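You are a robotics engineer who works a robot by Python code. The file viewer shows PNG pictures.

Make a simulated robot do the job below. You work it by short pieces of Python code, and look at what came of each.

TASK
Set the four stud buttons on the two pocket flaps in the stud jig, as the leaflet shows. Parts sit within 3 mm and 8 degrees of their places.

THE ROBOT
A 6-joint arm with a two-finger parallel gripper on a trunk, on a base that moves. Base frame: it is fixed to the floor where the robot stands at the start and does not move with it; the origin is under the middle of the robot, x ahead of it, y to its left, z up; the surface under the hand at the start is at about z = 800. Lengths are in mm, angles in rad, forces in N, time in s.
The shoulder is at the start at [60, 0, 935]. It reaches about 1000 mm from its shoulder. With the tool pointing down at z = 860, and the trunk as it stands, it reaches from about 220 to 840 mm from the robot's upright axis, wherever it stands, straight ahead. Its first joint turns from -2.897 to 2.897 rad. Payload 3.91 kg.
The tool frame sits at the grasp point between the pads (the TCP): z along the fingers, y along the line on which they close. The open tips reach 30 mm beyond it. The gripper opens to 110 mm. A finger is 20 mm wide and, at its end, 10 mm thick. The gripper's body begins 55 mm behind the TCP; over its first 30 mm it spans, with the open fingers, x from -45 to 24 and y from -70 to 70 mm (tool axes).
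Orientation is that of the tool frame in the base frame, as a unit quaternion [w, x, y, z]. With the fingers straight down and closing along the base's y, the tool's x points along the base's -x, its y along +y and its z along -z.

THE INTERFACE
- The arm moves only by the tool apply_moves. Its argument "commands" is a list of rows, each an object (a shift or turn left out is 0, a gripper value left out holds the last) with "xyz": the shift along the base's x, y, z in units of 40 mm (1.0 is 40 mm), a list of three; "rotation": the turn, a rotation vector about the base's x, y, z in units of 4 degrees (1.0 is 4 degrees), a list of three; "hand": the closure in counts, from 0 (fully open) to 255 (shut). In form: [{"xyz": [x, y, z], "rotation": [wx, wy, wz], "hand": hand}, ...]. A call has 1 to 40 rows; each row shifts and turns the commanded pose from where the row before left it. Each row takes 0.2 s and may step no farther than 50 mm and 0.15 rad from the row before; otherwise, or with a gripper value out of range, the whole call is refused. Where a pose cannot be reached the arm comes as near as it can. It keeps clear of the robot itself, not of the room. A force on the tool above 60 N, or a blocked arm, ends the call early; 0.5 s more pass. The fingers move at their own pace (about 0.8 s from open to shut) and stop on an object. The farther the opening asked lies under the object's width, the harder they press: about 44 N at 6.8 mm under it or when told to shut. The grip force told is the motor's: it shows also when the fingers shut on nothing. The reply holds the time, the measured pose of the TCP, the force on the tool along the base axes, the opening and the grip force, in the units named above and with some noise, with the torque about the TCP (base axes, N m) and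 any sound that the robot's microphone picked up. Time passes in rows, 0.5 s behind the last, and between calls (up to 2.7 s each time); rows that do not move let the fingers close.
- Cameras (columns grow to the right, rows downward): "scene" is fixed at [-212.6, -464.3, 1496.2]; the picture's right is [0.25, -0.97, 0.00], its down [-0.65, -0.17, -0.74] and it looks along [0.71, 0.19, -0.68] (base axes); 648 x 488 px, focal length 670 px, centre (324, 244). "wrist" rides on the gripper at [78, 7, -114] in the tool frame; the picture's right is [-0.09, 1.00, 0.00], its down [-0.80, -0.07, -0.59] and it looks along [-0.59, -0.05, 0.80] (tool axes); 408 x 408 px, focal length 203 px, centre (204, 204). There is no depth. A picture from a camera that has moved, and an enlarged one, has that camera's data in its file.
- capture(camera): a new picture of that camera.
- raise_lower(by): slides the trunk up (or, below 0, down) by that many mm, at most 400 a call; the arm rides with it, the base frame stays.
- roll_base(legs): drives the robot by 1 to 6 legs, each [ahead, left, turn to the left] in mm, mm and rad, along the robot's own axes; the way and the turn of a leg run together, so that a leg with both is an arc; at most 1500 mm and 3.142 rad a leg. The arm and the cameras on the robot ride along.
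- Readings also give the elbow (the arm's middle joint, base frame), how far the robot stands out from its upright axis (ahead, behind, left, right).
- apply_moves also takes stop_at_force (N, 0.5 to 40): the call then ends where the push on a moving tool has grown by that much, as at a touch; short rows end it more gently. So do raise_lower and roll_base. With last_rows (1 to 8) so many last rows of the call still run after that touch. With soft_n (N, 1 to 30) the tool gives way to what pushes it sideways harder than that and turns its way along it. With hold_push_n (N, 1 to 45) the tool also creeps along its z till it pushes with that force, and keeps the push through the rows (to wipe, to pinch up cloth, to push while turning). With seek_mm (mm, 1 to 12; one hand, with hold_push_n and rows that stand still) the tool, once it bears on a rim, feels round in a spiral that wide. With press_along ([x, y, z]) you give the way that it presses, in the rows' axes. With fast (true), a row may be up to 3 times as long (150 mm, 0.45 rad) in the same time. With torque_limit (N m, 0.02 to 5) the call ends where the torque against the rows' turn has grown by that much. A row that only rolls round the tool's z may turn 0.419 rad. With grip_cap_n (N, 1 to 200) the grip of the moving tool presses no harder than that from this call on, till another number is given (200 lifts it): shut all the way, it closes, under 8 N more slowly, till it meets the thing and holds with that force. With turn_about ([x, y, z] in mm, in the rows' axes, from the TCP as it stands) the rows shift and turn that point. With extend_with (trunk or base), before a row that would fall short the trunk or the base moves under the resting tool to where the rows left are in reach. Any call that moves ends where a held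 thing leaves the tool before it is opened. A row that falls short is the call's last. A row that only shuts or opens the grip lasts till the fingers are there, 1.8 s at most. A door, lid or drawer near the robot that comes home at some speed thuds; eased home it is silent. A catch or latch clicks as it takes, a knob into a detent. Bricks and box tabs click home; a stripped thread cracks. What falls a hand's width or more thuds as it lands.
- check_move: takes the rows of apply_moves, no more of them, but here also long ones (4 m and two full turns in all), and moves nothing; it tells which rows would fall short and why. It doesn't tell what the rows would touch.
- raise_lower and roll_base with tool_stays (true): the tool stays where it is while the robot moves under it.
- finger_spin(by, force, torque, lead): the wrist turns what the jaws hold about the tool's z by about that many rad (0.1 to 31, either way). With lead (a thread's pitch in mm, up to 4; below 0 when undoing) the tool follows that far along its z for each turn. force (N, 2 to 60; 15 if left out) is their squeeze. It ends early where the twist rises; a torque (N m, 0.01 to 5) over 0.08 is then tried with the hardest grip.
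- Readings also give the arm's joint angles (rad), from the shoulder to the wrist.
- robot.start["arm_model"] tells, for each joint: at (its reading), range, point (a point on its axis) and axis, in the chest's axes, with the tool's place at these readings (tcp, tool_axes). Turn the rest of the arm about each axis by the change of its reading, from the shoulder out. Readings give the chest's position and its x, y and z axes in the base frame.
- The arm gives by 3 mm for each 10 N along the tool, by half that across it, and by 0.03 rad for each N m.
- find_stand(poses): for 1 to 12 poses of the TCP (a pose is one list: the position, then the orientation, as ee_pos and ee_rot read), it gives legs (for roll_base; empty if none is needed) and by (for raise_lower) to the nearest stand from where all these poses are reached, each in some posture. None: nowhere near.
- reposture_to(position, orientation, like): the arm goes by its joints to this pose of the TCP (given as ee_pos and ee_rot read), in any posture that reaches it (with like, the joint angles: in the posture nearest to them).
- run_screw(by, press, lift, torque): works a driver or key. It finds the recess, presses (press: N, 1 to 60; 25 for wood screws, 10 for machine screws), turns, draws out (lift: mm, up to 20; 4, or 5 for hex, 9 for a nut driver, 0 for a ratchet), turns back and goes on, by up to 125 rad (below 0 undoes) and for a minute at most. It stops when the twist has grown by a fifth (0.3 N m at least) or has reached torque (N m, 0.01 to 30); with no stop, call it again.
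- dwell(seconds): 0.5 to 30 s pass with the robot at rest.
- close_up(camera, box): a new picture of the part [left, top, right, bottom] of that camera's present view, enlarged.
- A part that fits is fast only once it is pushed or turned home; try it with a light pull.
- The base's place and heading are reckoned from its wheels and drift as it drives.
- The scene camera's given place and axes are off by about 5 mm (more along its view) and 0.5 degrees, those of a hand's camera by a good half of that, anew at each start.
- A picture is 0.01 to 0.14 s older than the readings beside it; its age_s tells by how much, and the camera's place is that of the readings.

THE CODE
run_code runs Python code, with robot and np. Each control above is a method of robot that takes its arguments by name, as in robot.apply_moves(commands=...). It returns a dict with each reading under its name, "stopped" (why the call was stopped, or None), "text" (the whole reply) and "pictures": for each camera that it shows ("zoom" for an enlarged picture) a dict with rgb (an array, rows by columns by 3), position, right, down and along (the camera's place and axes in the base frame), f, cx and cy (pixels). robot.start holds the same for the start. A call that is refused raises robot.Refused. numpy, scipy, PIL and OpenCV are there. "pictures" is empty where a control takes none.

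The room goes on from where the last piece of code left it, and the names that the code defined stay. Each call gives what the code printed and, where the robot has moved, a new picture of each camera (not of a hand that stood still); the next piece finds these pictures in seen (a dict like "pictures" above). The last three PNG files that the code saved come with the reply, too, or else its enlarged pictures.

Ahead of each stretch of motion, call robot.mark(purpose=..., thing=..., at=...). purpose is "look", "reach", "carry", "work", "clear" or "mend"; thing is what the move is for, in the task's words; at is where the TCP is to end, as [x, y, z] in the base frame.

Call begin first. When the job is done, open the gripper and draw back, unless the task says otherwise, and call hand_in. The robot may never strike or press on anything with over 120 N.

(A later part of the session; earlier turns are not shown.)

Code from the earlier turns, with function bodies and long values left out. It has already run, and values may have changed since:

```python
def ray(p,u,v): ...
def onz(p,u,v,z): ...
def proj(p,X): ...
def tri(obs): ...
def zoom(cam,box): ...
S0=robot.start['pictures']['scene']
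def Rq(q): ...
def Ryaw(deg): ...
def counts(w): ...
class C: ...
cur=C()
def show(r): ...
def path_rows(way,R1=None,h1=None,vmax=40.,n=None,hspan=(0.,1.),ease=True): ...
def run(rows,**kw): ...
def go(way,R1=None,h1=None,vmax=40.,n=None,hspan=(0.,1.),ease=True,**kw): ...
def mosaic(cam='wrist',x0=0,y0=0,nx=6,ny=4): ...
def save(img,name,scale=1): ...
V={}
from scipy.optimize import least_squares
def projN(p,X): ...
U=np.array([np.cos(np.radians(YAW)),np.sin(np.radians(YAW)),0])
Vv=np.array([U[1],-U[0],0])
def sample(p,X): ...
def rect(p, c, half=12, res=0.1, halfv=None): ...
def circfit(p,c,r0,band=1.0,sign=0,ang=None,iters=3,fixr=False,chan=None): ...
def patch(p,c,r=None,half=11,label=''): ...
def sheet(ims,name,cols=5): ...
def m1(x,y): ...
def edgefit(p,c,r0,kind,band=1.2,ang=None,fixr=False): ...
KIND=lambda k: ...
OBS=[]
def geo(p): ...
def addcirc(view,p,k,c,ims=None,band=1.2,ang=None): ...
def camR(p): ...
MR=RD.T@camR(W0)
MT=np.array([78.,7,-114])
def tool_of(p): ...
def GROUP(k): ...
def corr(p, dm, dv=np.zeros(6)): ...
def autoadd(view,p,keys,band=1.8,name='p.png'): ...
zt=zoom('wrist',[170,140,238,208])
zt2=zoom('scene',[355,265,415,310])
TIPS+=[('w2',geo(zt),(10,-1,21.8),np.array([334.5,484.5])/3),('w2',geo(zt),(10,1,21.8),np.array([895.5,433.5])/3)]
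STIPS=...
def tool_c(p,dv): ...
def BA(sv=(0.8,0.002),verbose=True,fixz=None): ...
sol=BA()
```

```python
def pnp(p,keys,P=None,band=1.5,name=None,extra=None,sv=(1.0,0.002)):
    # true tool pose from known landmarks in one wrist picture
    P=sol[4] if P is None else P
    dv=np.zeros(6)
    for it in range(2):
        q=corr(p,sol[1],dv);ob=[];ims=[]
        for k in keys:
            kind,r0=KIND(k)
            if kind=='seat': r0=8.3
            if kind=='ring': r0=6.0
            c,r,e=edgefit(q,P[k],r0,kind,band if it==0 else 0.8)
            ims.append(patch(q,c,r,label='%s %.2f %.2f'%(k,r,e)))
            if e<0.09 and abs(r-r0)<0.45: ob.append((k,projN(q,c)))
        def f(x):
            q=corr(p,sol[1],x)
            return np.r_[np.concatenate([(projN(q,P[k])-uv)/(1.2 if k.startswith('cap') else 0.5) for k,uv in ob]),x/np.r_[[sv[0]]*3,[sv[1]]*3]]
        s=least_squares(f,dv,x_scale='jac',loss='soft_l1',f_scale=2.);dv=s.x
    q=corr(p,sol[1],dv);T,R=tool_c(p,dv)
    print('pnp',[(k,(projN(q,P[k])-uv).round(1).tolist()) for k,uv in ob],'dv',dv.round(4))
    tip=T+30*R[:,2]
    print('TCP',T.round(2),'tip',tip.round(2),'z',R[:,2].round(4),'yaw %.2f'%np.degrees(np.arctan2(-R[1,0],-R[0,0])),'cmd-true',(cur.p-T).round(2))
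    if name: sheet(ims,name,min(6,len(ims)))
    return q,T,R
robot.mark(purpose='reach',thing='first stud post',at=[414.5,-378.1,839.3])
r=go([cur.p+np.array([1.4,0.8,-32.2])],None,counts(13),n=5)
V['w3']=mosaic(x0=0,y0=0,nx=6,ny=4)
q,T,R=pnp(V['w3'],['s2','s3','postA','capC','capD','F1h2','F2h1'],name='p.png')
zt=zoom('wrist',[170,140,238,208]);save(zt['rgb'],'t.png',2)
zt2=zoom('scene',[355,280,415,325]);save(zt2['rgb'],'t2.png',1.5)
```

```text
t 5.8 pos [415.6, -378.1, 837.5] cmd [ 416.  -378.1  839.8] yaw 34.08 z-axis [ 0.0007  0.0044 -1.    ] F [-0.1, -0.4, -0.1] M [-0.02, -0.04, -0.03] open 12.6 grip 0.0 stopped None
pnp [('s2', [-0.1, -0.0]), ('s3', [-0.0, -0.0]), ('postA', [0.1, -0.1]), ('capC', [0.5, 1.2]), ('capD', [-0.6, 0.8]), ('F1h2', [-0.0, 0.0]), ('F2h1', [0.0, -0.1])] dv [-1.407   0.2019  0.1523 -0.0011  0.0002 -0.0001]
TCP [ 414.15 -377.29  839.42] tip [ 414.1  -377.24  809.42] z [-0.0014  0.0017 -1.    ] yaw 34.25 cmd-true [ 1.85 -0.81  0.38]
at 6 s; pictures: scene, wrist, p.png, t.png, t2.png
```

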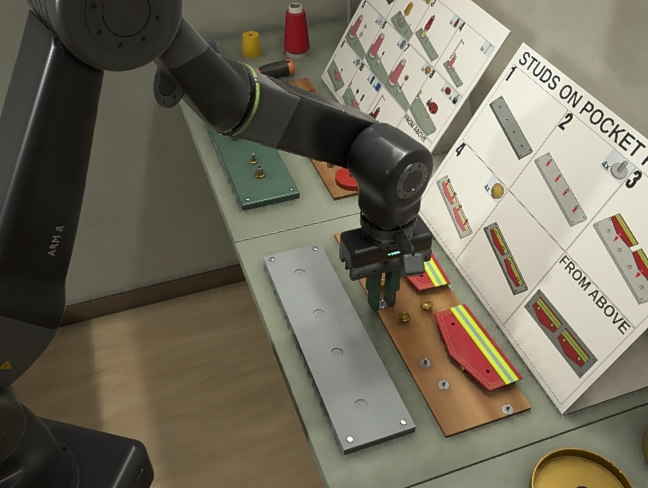

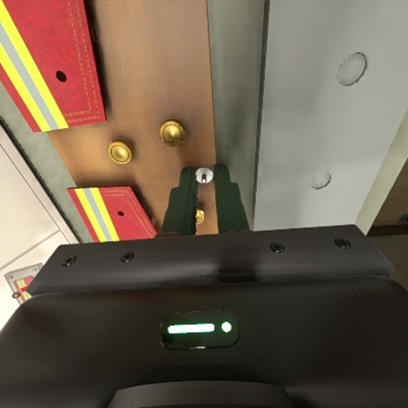

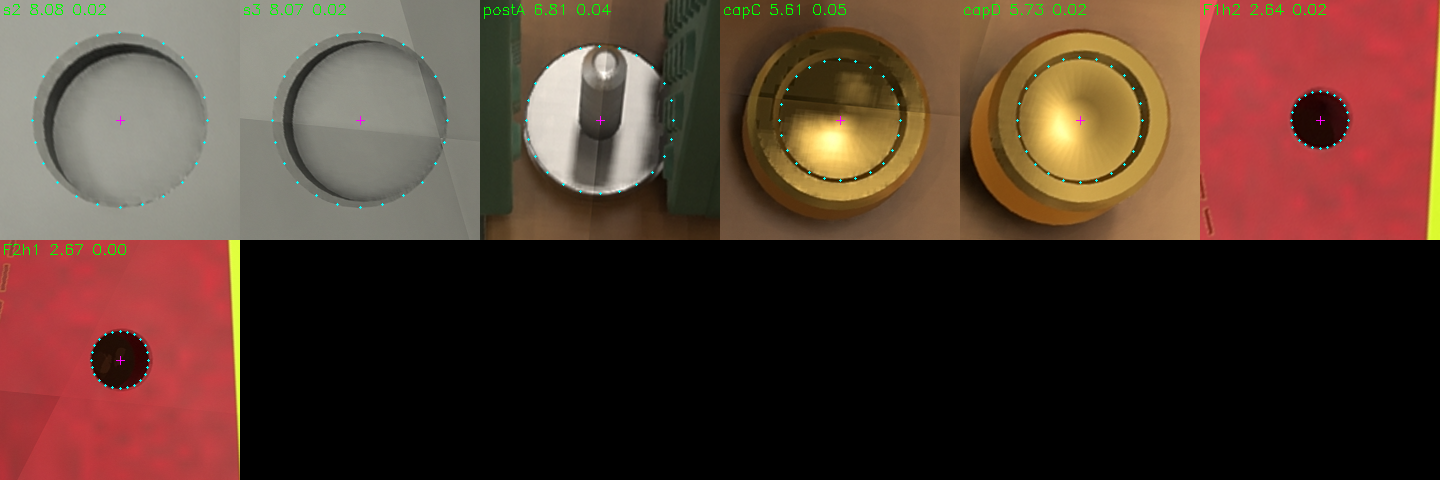

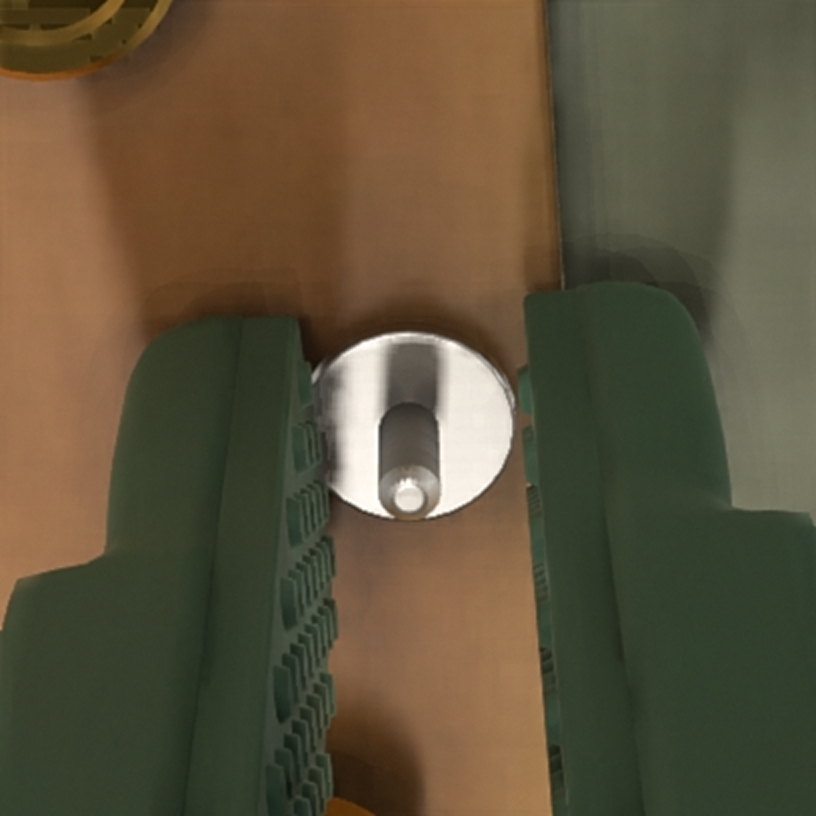

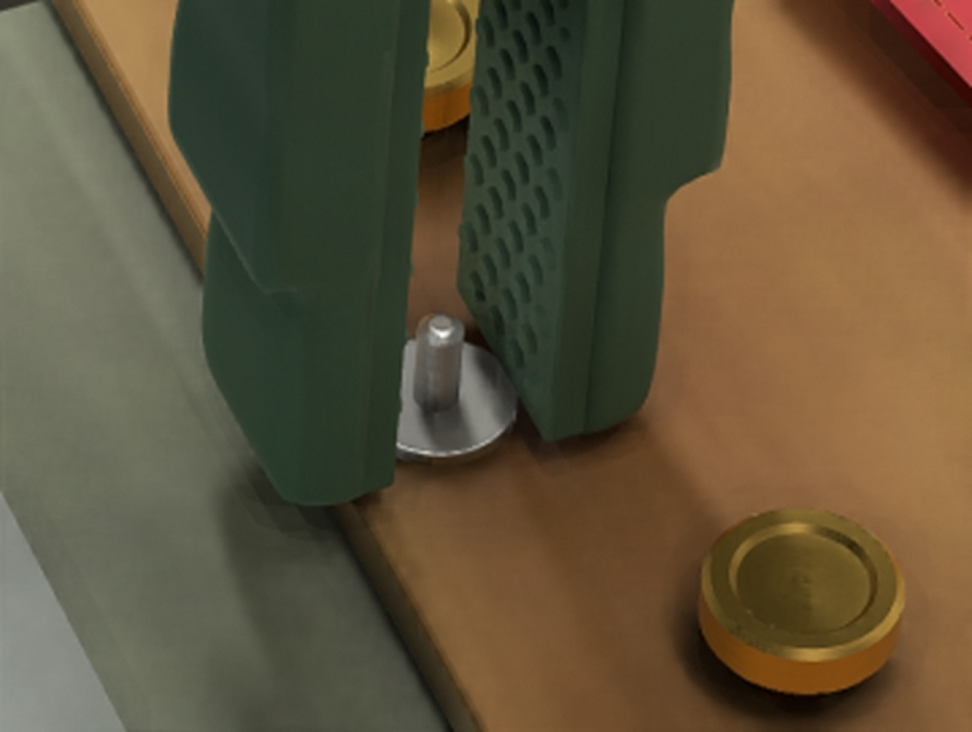

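```python
r=run([{'xyz':[0.45/40,-0.7/40,-0.2/40],'hand':232},{'hand':255}],grip_cap_n=15)
def wz(box=[170,140,238,208],name='t.png',s=2):
    z=zoom('wrist',box);save(z['rgb'],name,s);return z
def sz(X,name='t2.png',w=60,s=1.5):
    u,v=projN(corr(S0,sol[0]),X);z=zoom('scene',[u-w/2,v-w*3/8,u+w/2,v+w*3/8]);save(z['rgb'],name,s);return z
zt=wz();zt2=sz([414,-378,815])
```

```text
t 6.8 pos [416.1, -377.8, 840.3] cmd [ 416.4 -378.8  839.6] yaw 34.19 z-axis [-0.0013 -0.0025 -1.    ] F [-0.4, -0.2, -0.6] M [0.01, 0.05, 0.01] open 2.4 grip 43.8 stopped None
at 7 s; pictures: scene, wrist, t.png, t2.png
```

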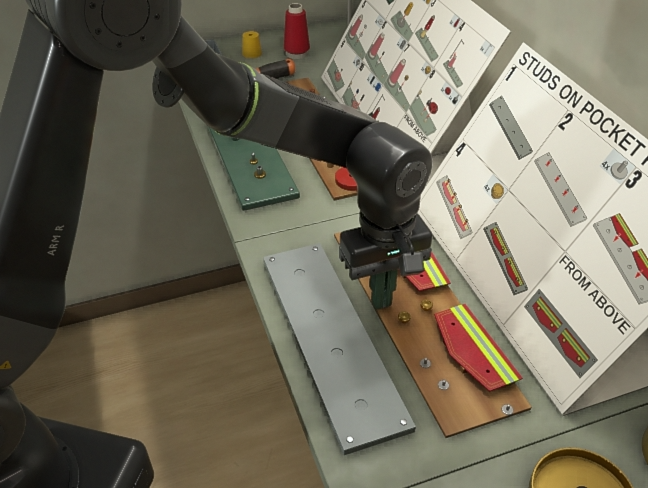

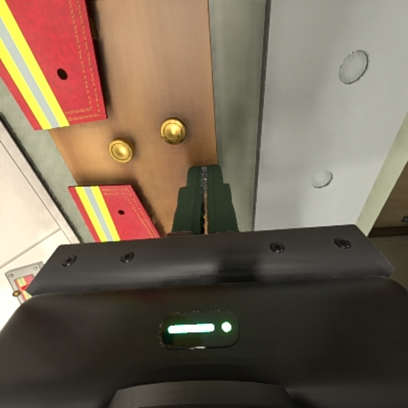

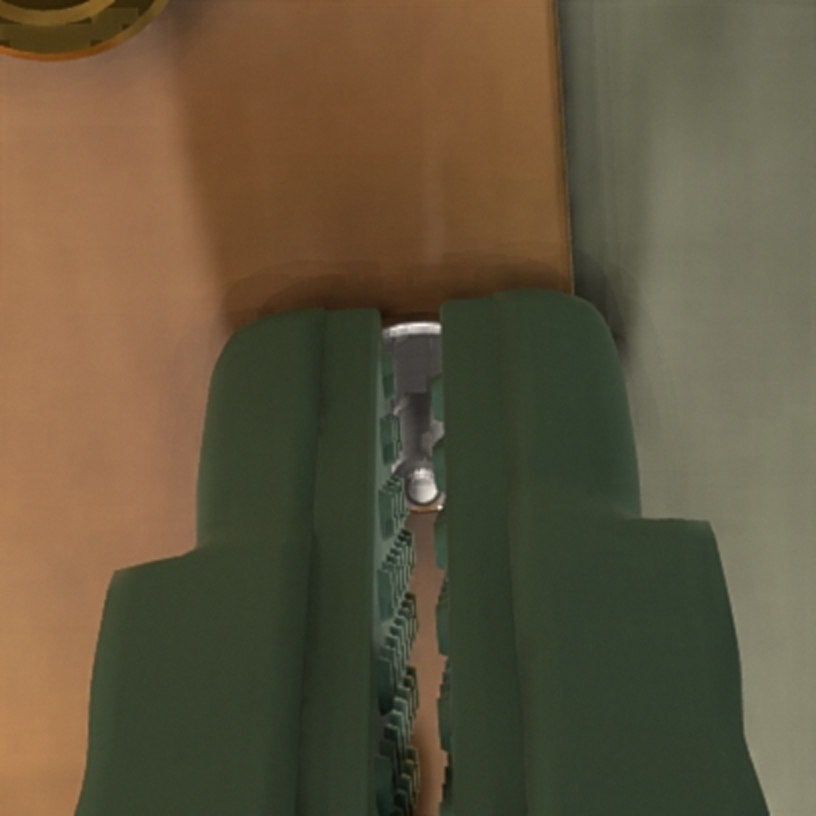

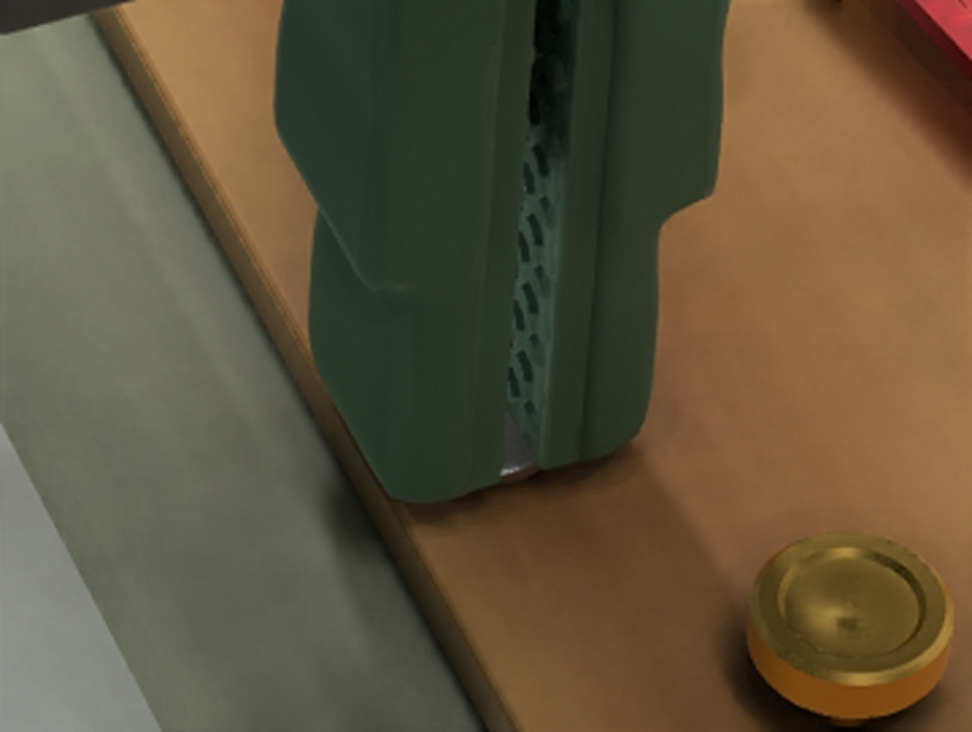

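```python
def wview(): return mosaic(x0=0,y0=0,nx=6,ny=4)
V['w4']=wview()
q,T,R=pnp(V['w4'],['s2','s3','capD','F1h2','F2h1'])
def withcam(z,q):
    z=dict(z)
    for k in ['position','right','down','along']: z[k]=q[k]
    return z
top=onz(withcam(zt,q),421.5/2,487.5/2,807.67+8.7);print('pin top',top.round(2),'tool',(R.T@(top-T)).round(2))
edge=onz(withcam(zt,q),412/2,322/2,807.67);print('flange edge tool',(R.T@(edge-T)).round(2))
off=cur.p-T
robot.mark(purpose='carry',thing='first stud post',at=[442.7,-250.8,843.4])
tgt=np.r_[sol[4]['s1'][:2],850]+off
r=go([cur.p+[0,0,32],tgt+[0,0,22],tgt],vmax=35)
V['w5']=wview()
q,T,R=pnp(V['w5'],['s2','capA','capB','F1h1','F1h2'],name='p.png')
zt=wz();zt2=sz([442,-251,818])
```

```text
pnp [('s2', [-0.2, -0.2]), ('s3', [0.1, 0.1]), ('capD', [-0.5, 0.8]), ('F1h2', [0.2, -0.0]), ('F2h1', [-0.0, -0.1])] dv [-0.1456  0.0987  0.1873 -0.0017  0.001  -0.0003]
TCP [ 415.23 -377.13  839.66] tip [ 415.2  -377.25  809.66] z [-0.0012 -0.004  -1.    ] yaw 34.26 cmd-true [ 1.22 -1.67 -0.06]
pin top [ 414.89 -377.65  816.37] tool [ 0.5  -0.17 23.29]
flange edge tool [ 7.51 -0.08 32.01]
t 8.8 pos [441.4, -252.6, 847.7] cmd [ 443.9 -252.5  849.9] yaw 34.19 z-axis [-0.0032 -0.0031 -1.    ] F [-0.4, -0.1, -0.5] M [0.01, -0.03, 0.02] open 2.8 grip 15.9 stopped None
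pnp [('s2', [0.1, 0.1]), ('capA', [-0.3, -1.0]), ('capB', [-0.8, -1.7]), ('F1h1', [0.2, 0.3])] dv [-0.2603  1.0954  0.3336 -0.     -0.0001 -0.0005]
TCP [ 441.77 -251.1   848.79] tip [ 441.7  -251.16  818.79] z [-0.0025 -0.0019 -1.    ] yaw 34.26 cmd-true [ 2.14 -1.41  1.15]
at 9 s; pictures: scene, wrist, p.png, t.png, t2.png
```

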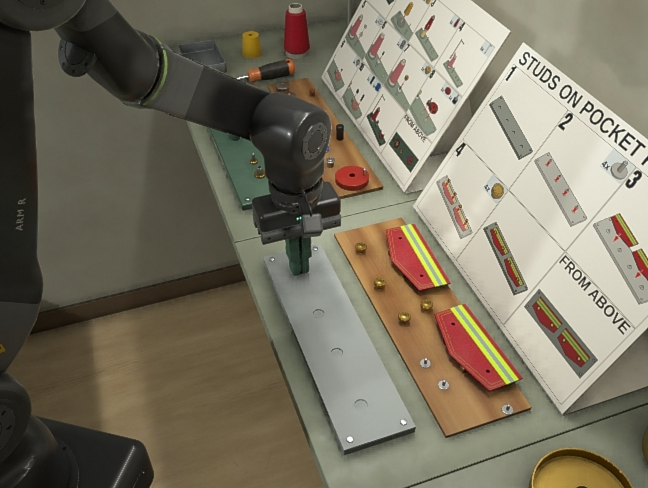

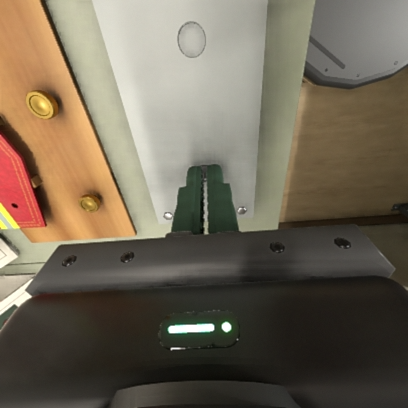

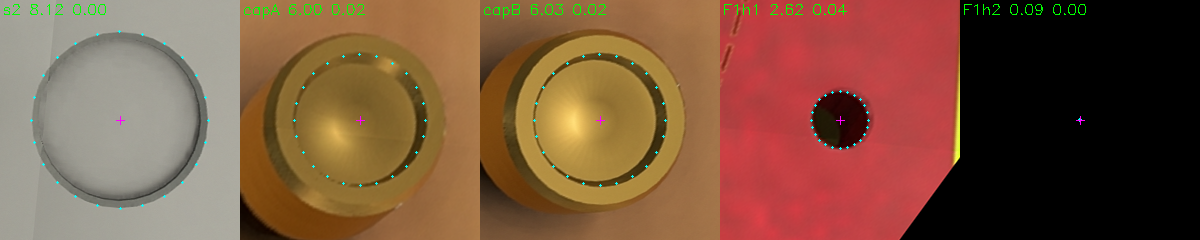

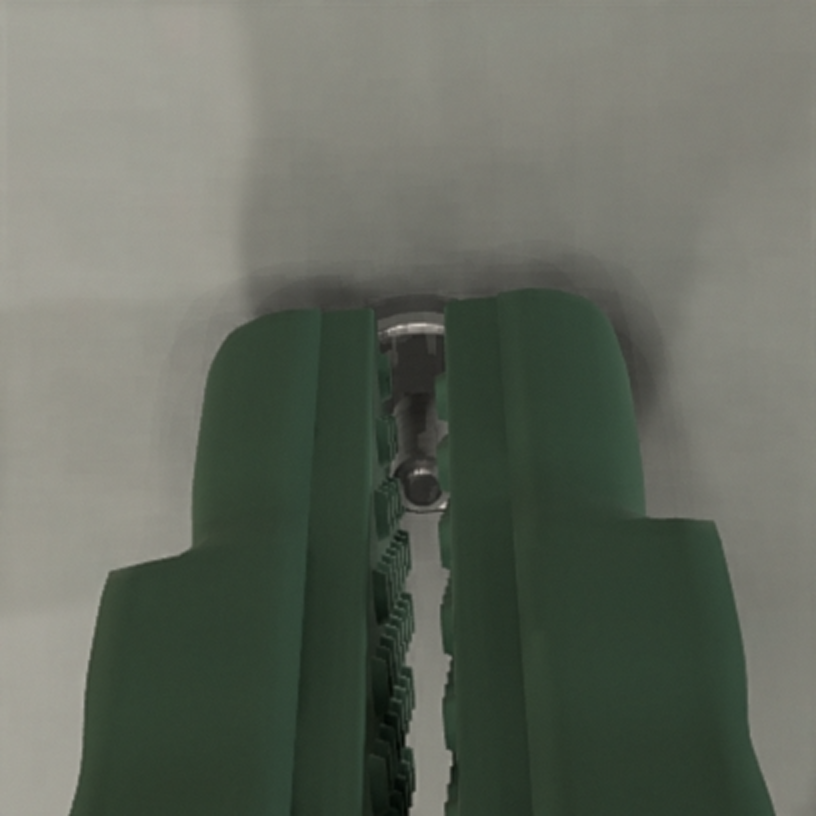

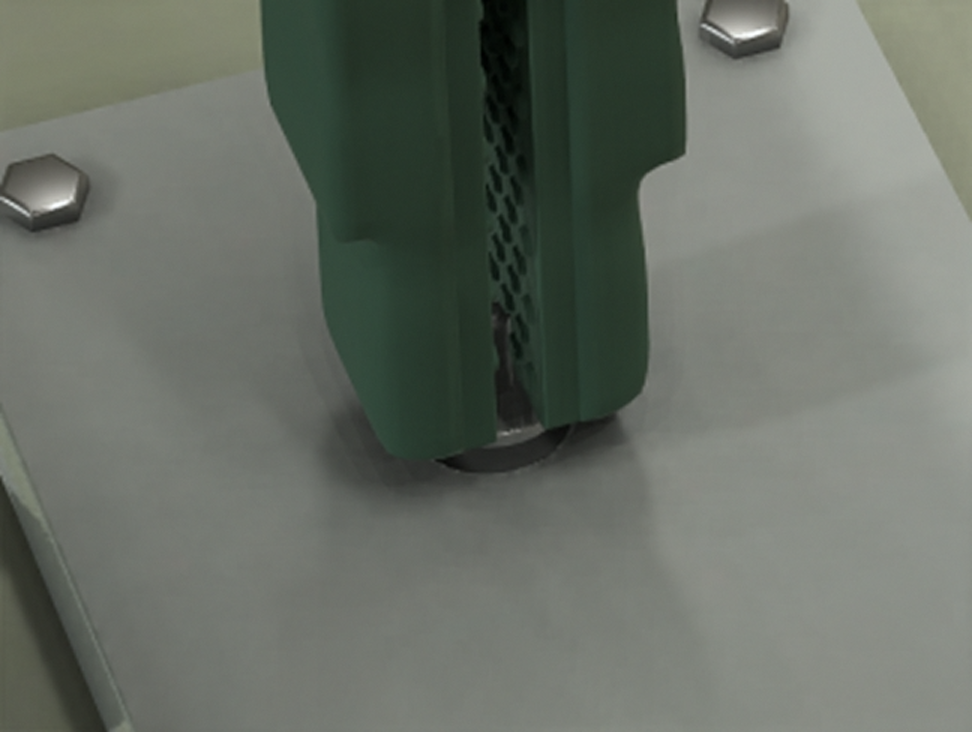

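```python
rim=onz(withcam(zt,q),411/2,296/2,811.8);print('near rim u',rim@U,'expected',sol[4]['s1']@U-8.1)
post=T+R@np.array([0.5,-0.1,33.]);d=sol[4]['s1']-post;print(d)
rows=[{'xyz':[d[0]*.7/40,d[1]*.7/40,-1.0/40]},{'xyz':[d[0]*.3/40,d[1]*.3/40,-1.2/40]},{'xyz':[0,0,-1.5/40]},{'xyz':[0,0,-1.2/40]},{'xyz':[0,0,-0.8/40]}]
r=run(rows,stop_at_force=4)
V['w6']=wview()
q,T,R=pnp(V['w6'],['s2','capA','capB','F1h1'])
zt=wz();zt2=sz([442,-251,818])
```

```text
near rim u 215.60614371022584 expected 215.45726800692057
[ 1.36397949  0.68438199 -3.97161702]
t 10.3 pos [443.5, -251.5, 843.8] cmd [ 445.3 -251.8  844.2] yaw 34.19 z-axis [-0.0013 -0.0025 -1.    ] F [-0.4, 0.0, -0.2] M [0.02, -0.02, -0.01] open 2.8 grip 15.4 stopped None
pnp [('s2', [0.0, 0.1]), ('capA', [-0.3, -1.0]), ('capB', [-0.5, -1.9]), ('F1h1', [0.1, 0.3])] dv [-0.8589 -0.2734  0.4678 -0.0009 -0.0004 -0.0004]
TCP [ 443.35 -250.65  844.19] tip [ 443.27 -250.73  814.19] z [-0.0027 -0.0026 -1.    ] yaw 34.25 cmd-true [ 1.93 -1.17  0.06]
at 10 s; pictures: scene, wrist, t.png, t2.png
```

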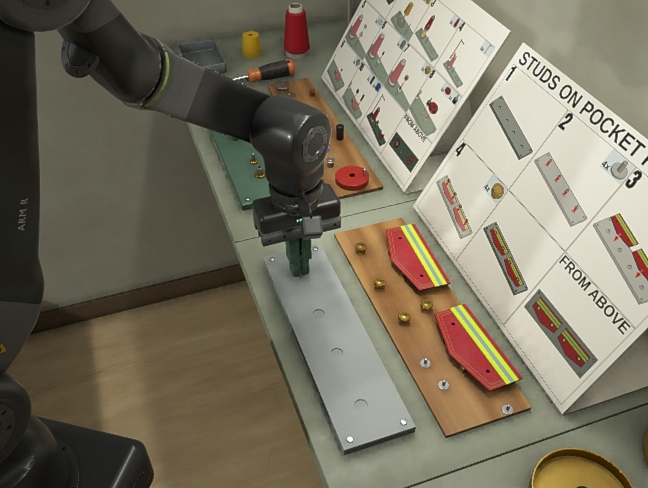

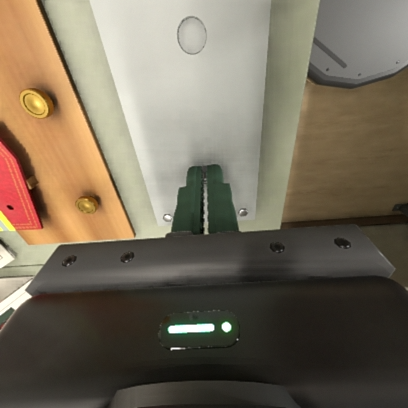

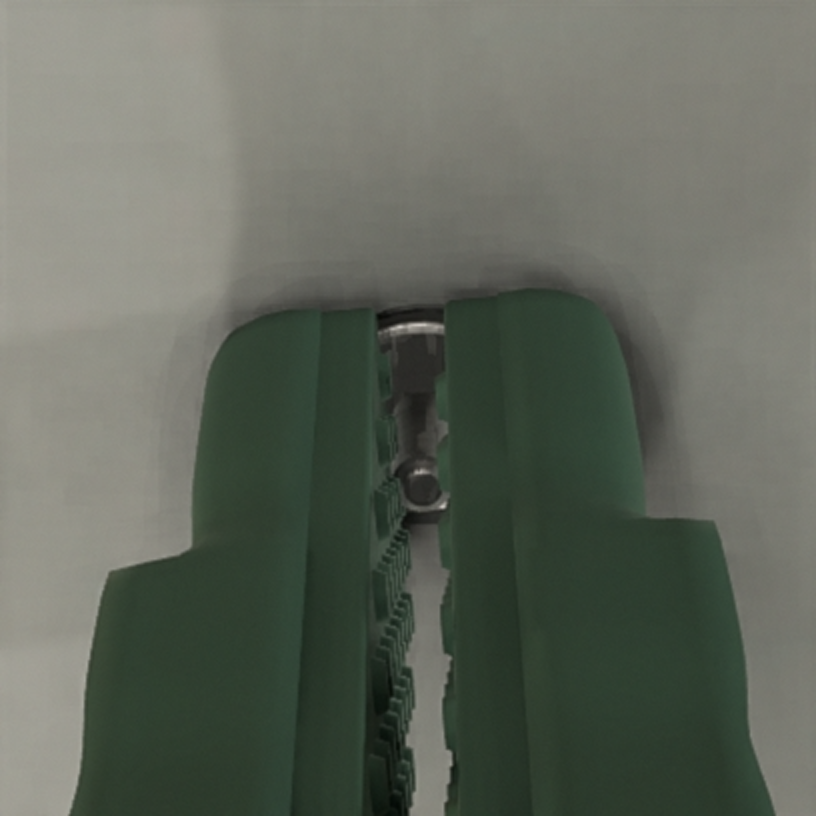

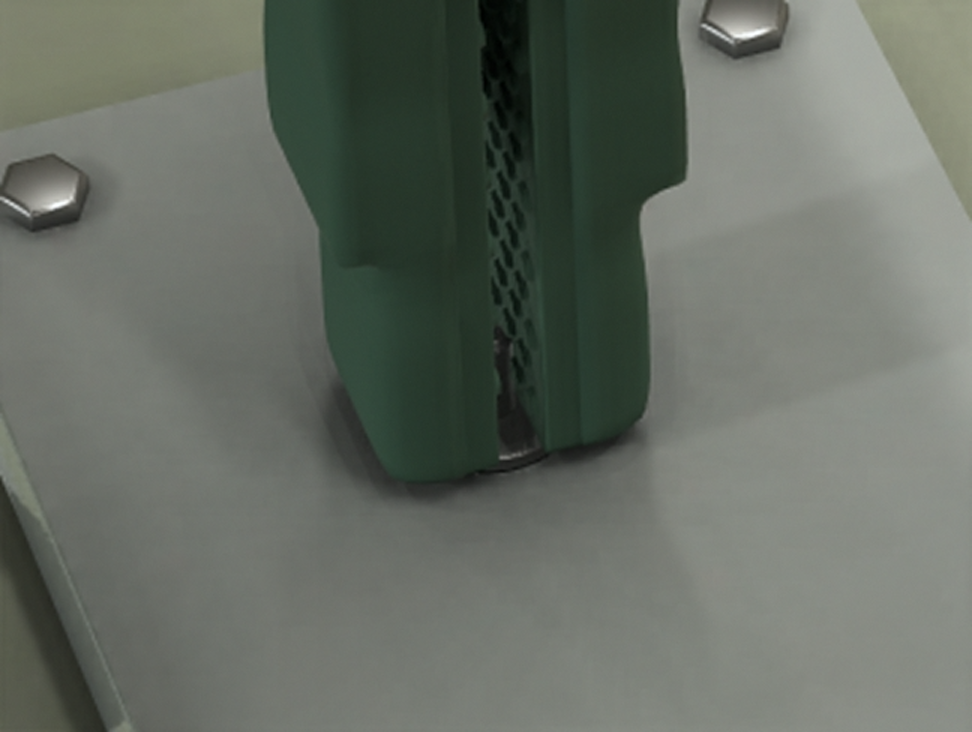

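```python
robot.mark(purpose='work',thing='first stud post',at=[443.3,-250.7,843])
r=run([{'xyz':[0,0,-1.0/40]},{'xyz':[0,0,-0.9/40]},{},{}])
V['w7']=wview()
q,T,R=pnp(V['w7'],['s2','capA','capB','F1h1'])
zt=wz()
```

```text
t 11.2 pos [445.1, -251.0, 843.5] cmd [ 445.3 -251.8  842.3] yaw 34.19 z-axis [-0.0013 -0.0025 -1.    ] F [-0.3, -0.7, 2.3] M [0.02, -0.02, -0.01] open 2.8 grip 14.9 stopped None
   > mean force: [0.11, 0.15, 2.95]
pnp [('s2', [0.1, 0.2]), ('capA', [-0.2, -1.0]), ('capB', [-1.2, -1.6]), ('F1h1', [0.2, 0.2])] dv [-0.2664 -0.1932  0.7256 -0.0009  0.     -0.0012]
TCP [ 443.57 -250.11  843.3 ] tip [ 443.55 -250.18  813.3 ] z [-0.0005 -0.0023 -1.    ] yaw 34.27 cmd-true [ 1.71 -1.71 -0.96]
at 11 s; pictures: scene, wrist, t.png
```

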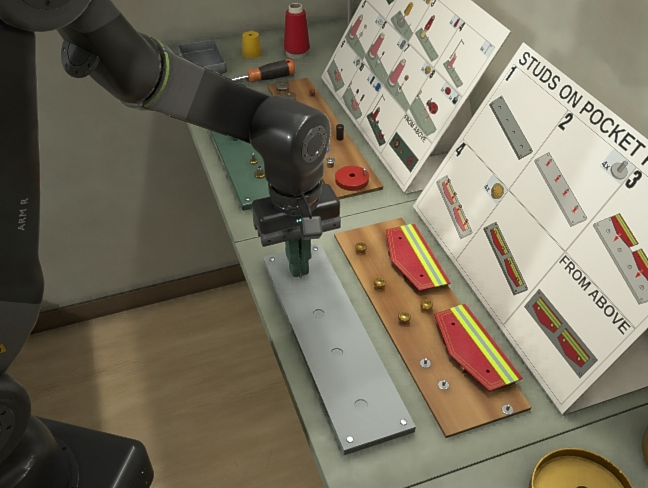

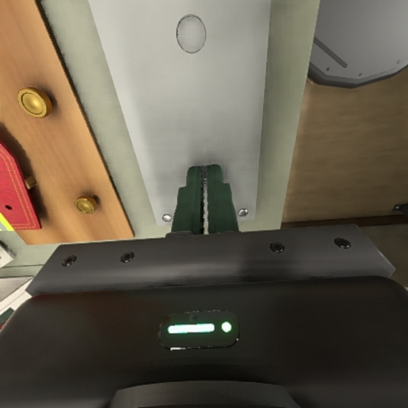

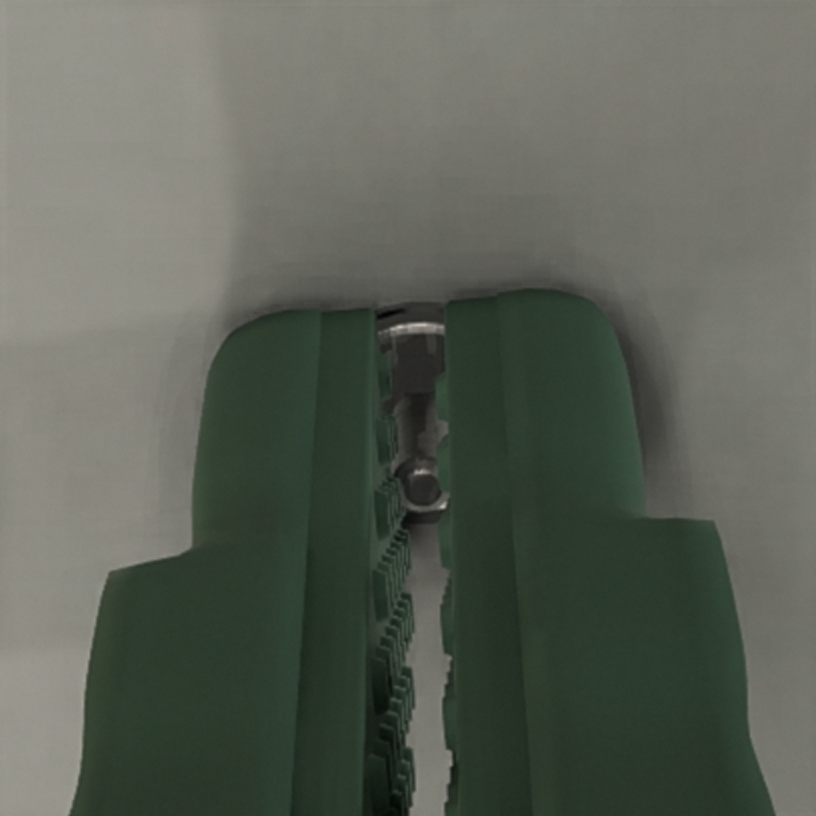

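```python
off=np.array([1.6,-1.1,0.4])
def release(w=16,n=2):
    return [{'hand':counts(w)}]
robot.mark(purpose='clear',thing='first stud post',at=(cur.p-off).round(1).tolist())
r=run([{'hand':counts(16)}])
robot.mark(purpose='reach',thing='second stud post',at=[328.2,-451.4,839.5])
tgt=np.r_[sol[4]['postB'][:2],853]+off
r=go([cur.p+[0,0,45],tgt+[0,0,30],tgt],vmax=42)
V['w8']=wview()
q,T,R=pnp(V['w8'],['s4','s3','postB','postC','F2h1','F2h2','capC','capD'],name='p.png')
zt=wz();zt2=sz([442,-251,815])
```

```text
t 12.2 pos [444.1, -249.7, 842.5] cmd [ 445.3 -251.8  842.3] yaw 34.19 z-axis [-0.0032 -0.0031 -1.    ] F [-1.0, -0.6, 0.2] M [0.0, 0.02, 0.03] open 15.7 grip 0.0 stopped None
   > mean force: [-0.12, 0.05, 1.67]
t 14.9 pos [329.0, -452.7, 851.2] cmd [ 329.8 -452.5  853.4] yaw 34.19 z-axis [-0.0019 -0.0006 -1.    ] F [0.2, 0.1, 0.7] M [0.01, 0.01, -0.02] open 15.7 grip 0.0 stopped None
pnp [('s4', [-0.1, 0.1]), ('s3', [-0.0, -0.1]), ('postB', [0.2, -0.2]), ('postC', [0.2, -0.2]), ('F2h1', [-0.1, 0.2]), ('F2h2', [-0.2, 0.2])] dv [ 0.5378  0.2744  0.8231 -0.0024 -0.0016  0.0003]
TCP [ 328.6  -452.27  853.24] tip [ 328.56 -452.34  823.24] z [-0.0013 -0.0024 -1.    ] yaw 34.26 cmd-true [ 1.23 -0.2   0.16]
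at 15 s; pictures: scene, wrist, p.png, t.png, t2.png
```

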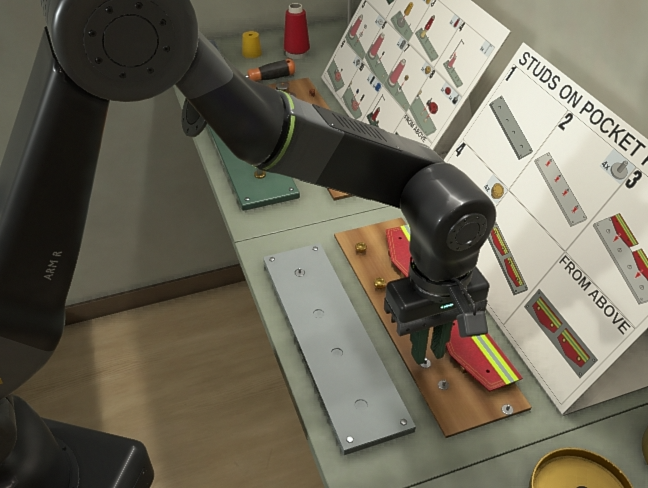

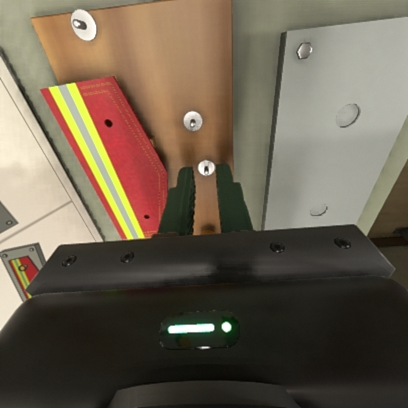

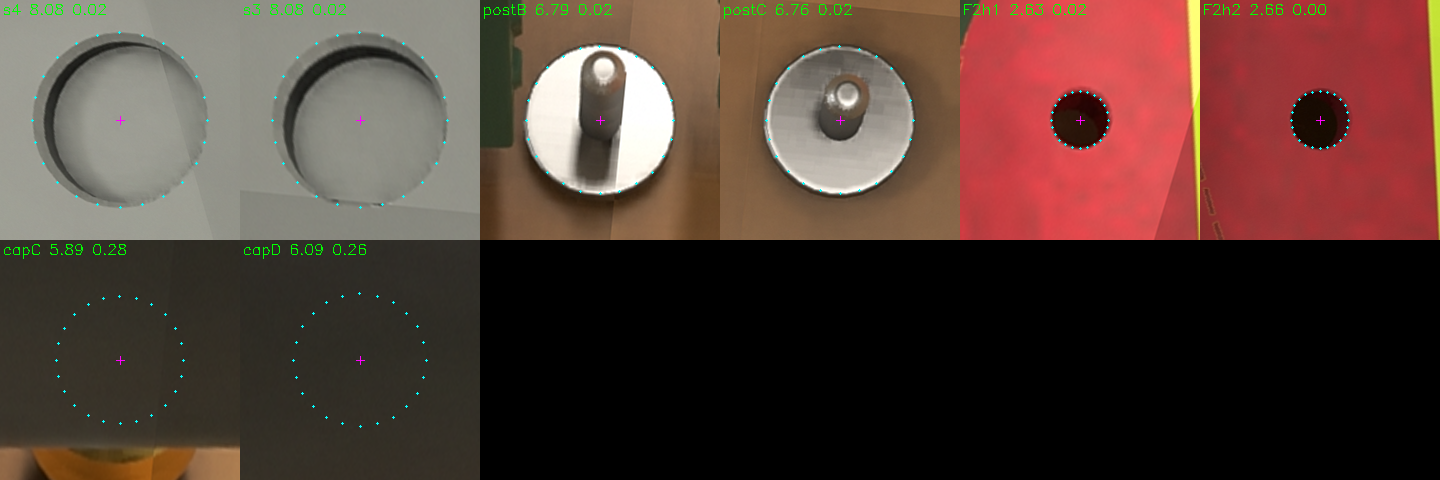

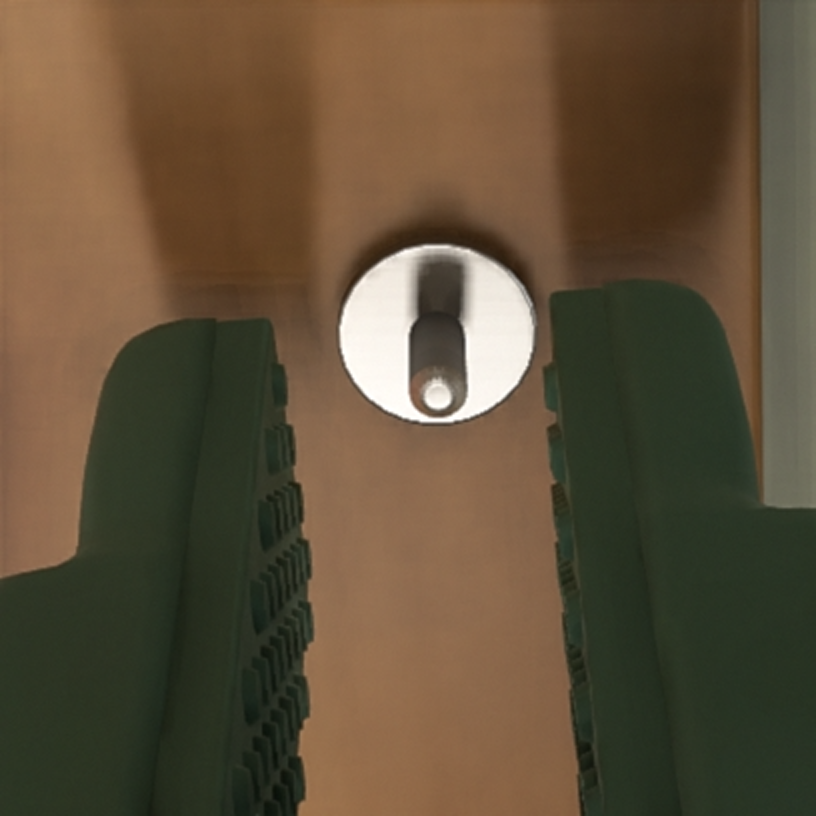

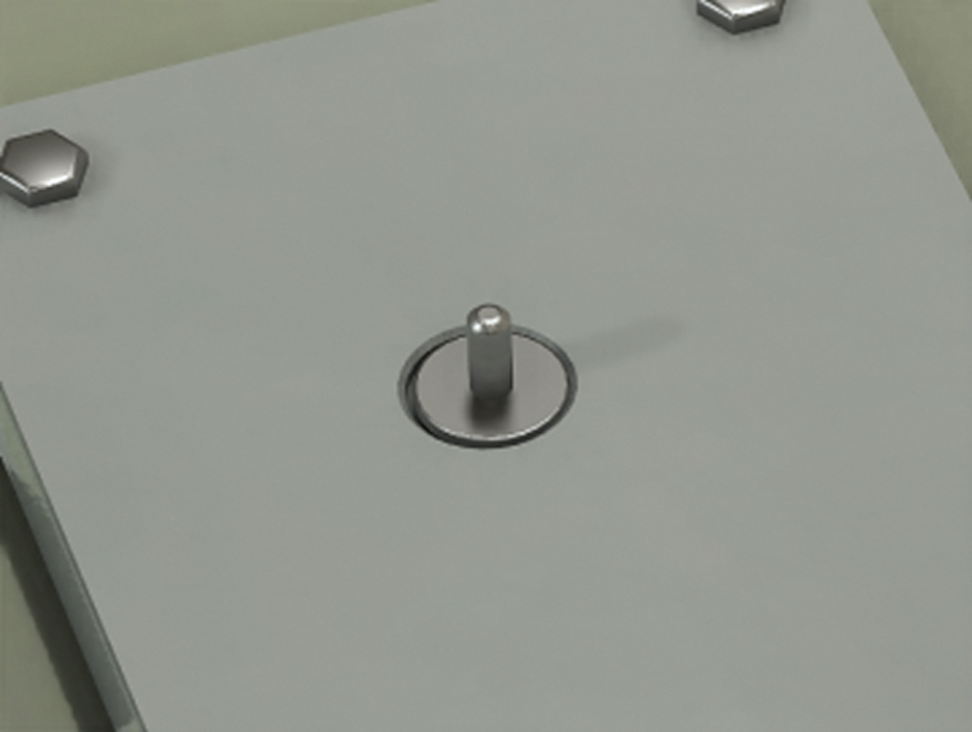

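```python
def pick_post(k,T,R,keys):
    tip=T+30*R[:,2];d=np.r_[sol[4][k][:2],809.5]-tip
    rows=path_rows([cur.p+d],None,counts(11),n=4)+[{'hand':255}]
    r=run(rows,grip_cap_n=15)
    p=wview();q,T,R=pnp(p,keys)
    z=wz()
    return q,T,R,z
q,T,R,zt=pick_post('postB',T,R,['s4','s3','postC','F2h1','F2h2'])
```

```text
t 17.7 pos [328.7, -452.0, 839.3] cmd [ 329.5 -451.5  839.7] yaw 34.19 z-axis [-0.0032 -0.0031 -1.    ] F [0.2, 0.7, 0.0] M [-0.02, -0.01, -0.03] open 2.5 grip 43.9 stopped None
pnp [('s4', [-0.0, 0.1]), ('s3', [-0.0, -0.1]), ('postC', [0.2, -0.3]), ('F2h1', [-0.0, 0.1]), ('F2h2', [-0.1, 0.2])] dv [-0.2708  0.5538  0.5458 -0.0018 -0.0005  0.0005]
TCP [ 328.39 -450.94  839.64] tip [ 328.27 -451.06  809.64] z [-0.0039 -0.0038 -1.    ] yaw 34.27 cmd-true [ 1.11 -0.57  0.02]
at 18 s; pictures: scene, wrist, t.png
```

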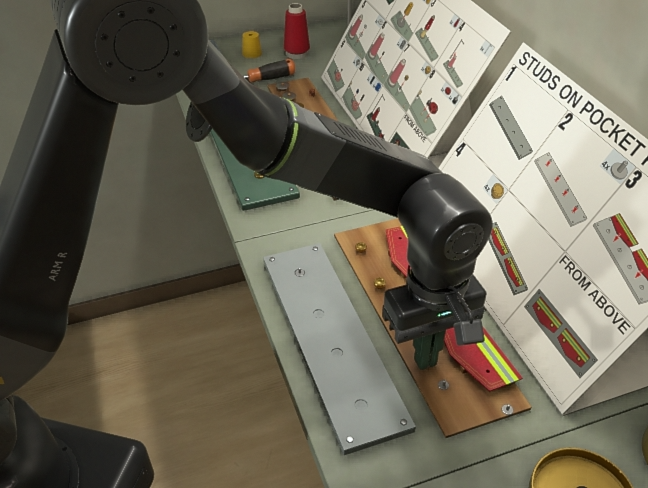

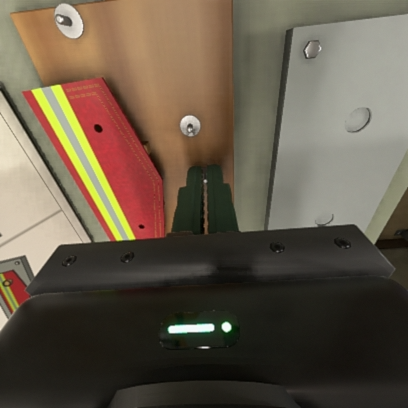

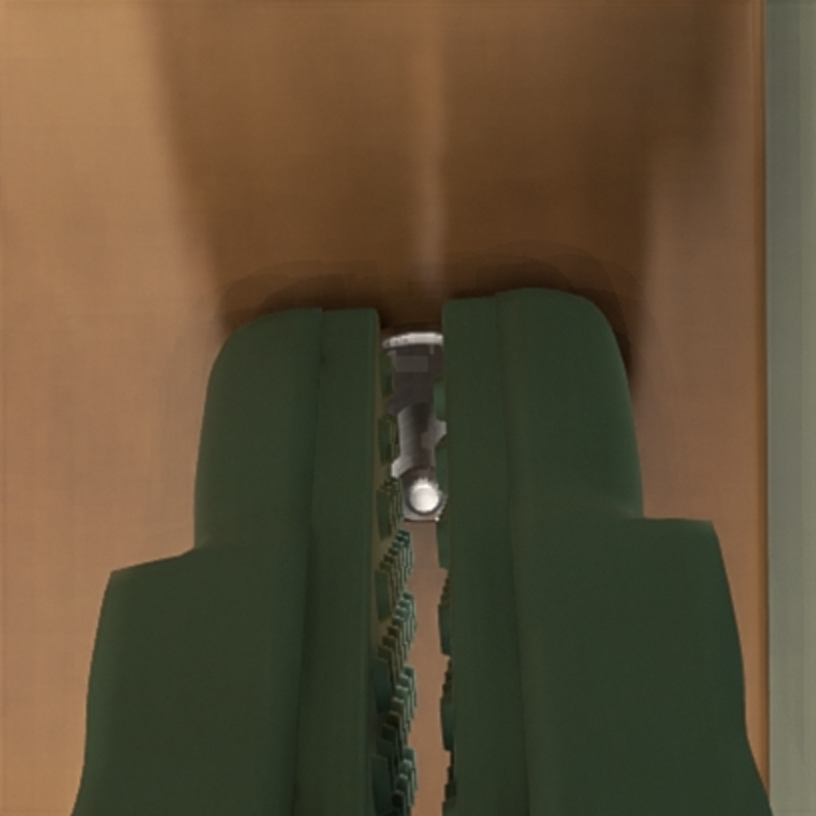

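```python
def inhand(zt,q,T,R,top,edge):
    a=R.T@(onz(withcam(zt,q),top[0]/2,top[1]/2,807.67+8.7)-T)
    b=R.T@(onz(withcam(zt,q),edge[0]/2,edge[1]/2,807.67)-T)
    print('pin top',a.round(2),'edge',b.round(2))
    return np.array([(a[0]+b[0]-7)/2,-0.1,b[2]+1.9])   # flange bottom centre in the tool frame
def carry_post(seat,ih,keys,name,off=np.array([1.7,-1.1,0.6])):
    X=sol[4][seat]
    tcp=X-cur.R@ih*[1,1,0];tcp[2]=811.8+3.5+ih[2]
    robot.mark(purpose='carry',thing=name,at=(tcp-[0,0,5.5]).round(1).tolist())
    tgt=tcp+off
    r=go([cur.p+[0,0,36],tgt+[0,0,24],tgt],vmax=38)
    p=wview();q,T,R=pnp(p,keys,name='p.png')
    print('seat - post',(X-(T+R@ih)).round(2))
    z=wz()
    return q,T,R,z
ih=inhand(zt,q,T,R,(424,496),(413,332));print(ih)
q,T,R,zt=carry_post('s2',ih,['s3','capB','capC','capD','F1h2','capA'],'second stud post')
```

```text
pin top [-0.1  -0.07 23.27] edge [ 6.82 -0.08 32.  ]
[-0.13641915 -0.1        33.9038701 ]
t 19.8 pos [374.7, -298.4, 849.1] cmd [ 374.7 -299.   849.8] yaw 34.33 z-axis [-0.0038 -0.0012 -1.    ] F [0.4, 0.6, 0.2] M [-0.02, 0.0, -0.02] open 3.0 grip 14.5 stopped None
pnp [('s3', [0.1, 0.2]), ('capB', [-0.0, -1.0]), ('capC', [-1.4, -1.6]), ('F1h2', [0.2, 0.3])] dv [ 0.3427  0.3743  1.524  -0.0006 -0.0004 -0.0004]
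TCP [ 373.08 -298.32  850.37] tip [ 372.96 -298.38  820.37] z [-0.004 -0.002 -1.   ] yaw 34.27 cmd-true [ 1.67 -0.68 -0.57]
seat - post [ 0.1   0.49 -4.64]
at 20 s; pictures: scene, wrist, p.png, t.png
```

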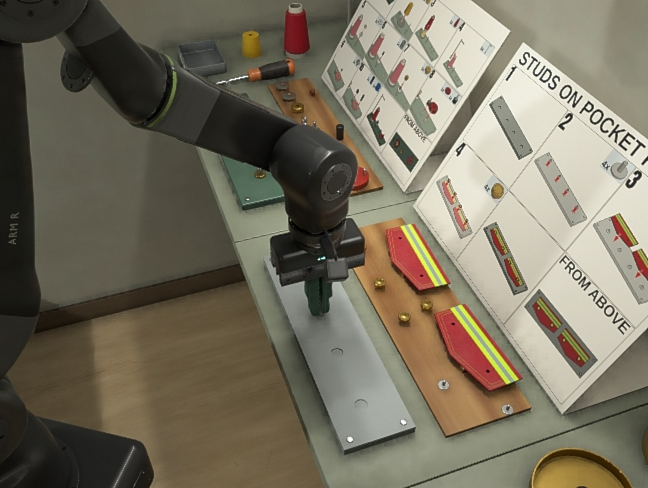

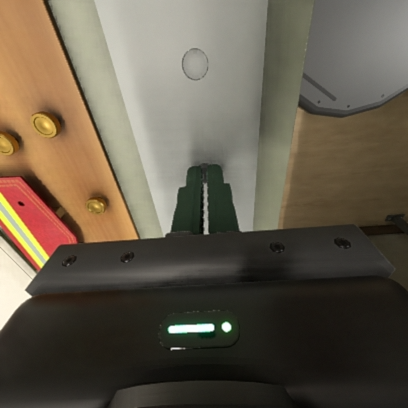

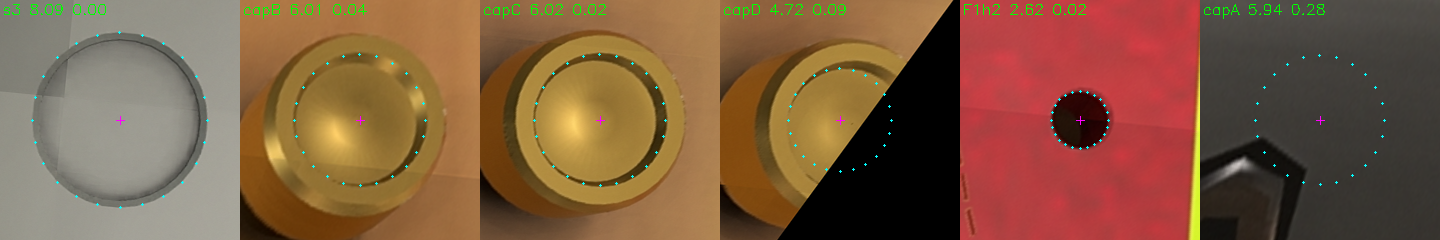

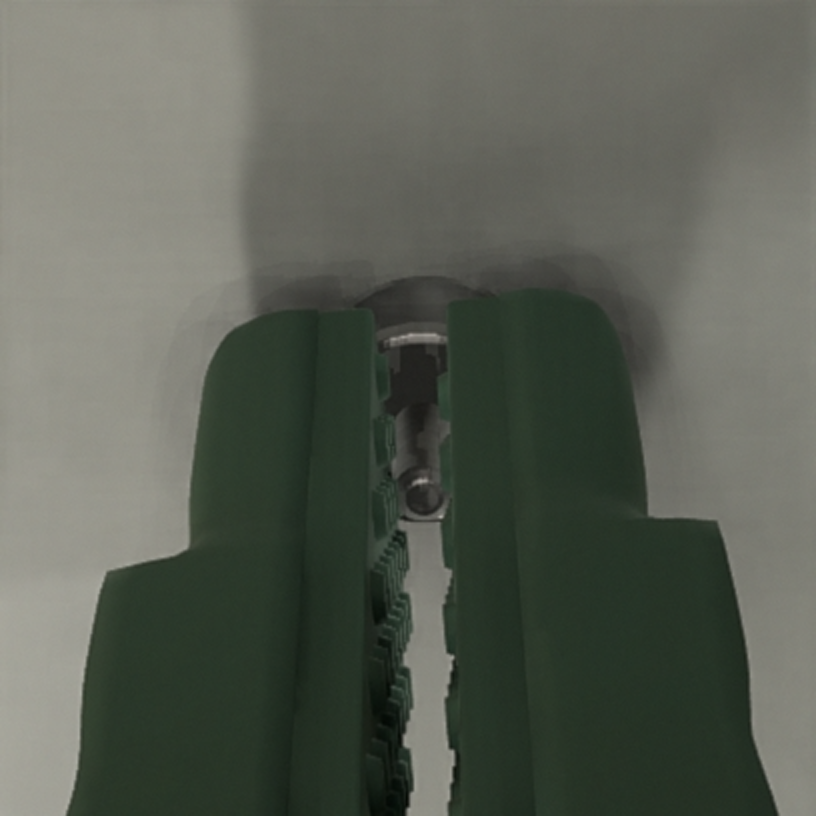

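```python
def seat_post(seat,ih,T,R,keys):
    post=T+R@ih;d=sol[4][seat]-post;dz=808.7-post[2]
    fz=np.array([.22,.28,.25,.16,.09]);fx=[.7,.3,0,0,0]
    rows=[{'xyz':[d[0]*a/40,d[1]*a/40,dz*b/40]} for a,b in zip(fx,fz)]+[{},{}]
    r=run(rows,stop_at_force=7)
    p=wview();q,T,R=pnp(p,keys)
    print('seat - post',(sol[4][seat]-(T+R@ih)).round(2))
    z=wz()
    return q,T,R,z
q,T,R,zt=seat_post('s2',ih,T,R,['s3','capB','capC','F1h2'])
```

```text
t 21.4 pos [373.8, -298.6, 843.1] cmd [ 374.8 -298.5  842. ] yaw 34.19 z-axis [-0.0032 -0.0031 -1.    ] F [-0.1, -0.3, 3.6] M [0.02, 0.03, 0.03] open 3.0 grip 13.8 stopped None
   > mean force: [-0.72, -0.13, 3.93]
pnp [('s3', [0.0, 0.1]), ('capB', [-0.1, -0.9]), ('capC', [-0.9, -1.9]), ('F1h2', [0.2, 0.3])] dv [-0.0695 -0.5833  0.5292 -0.001  -0.0002  0.0006]
TCP [ 373.35 -297.8   843.4 ] tip [ 373.19 -297.94  813.4 ] z [-0.0052 -0.0047 -1.    ] yaw 34.25 cmd-true [ 1.5  -0.71 -1.36]
seat - post [-0.12  0.06  2.33]
at 21 s; pictures: scene, wrist, t.png
```

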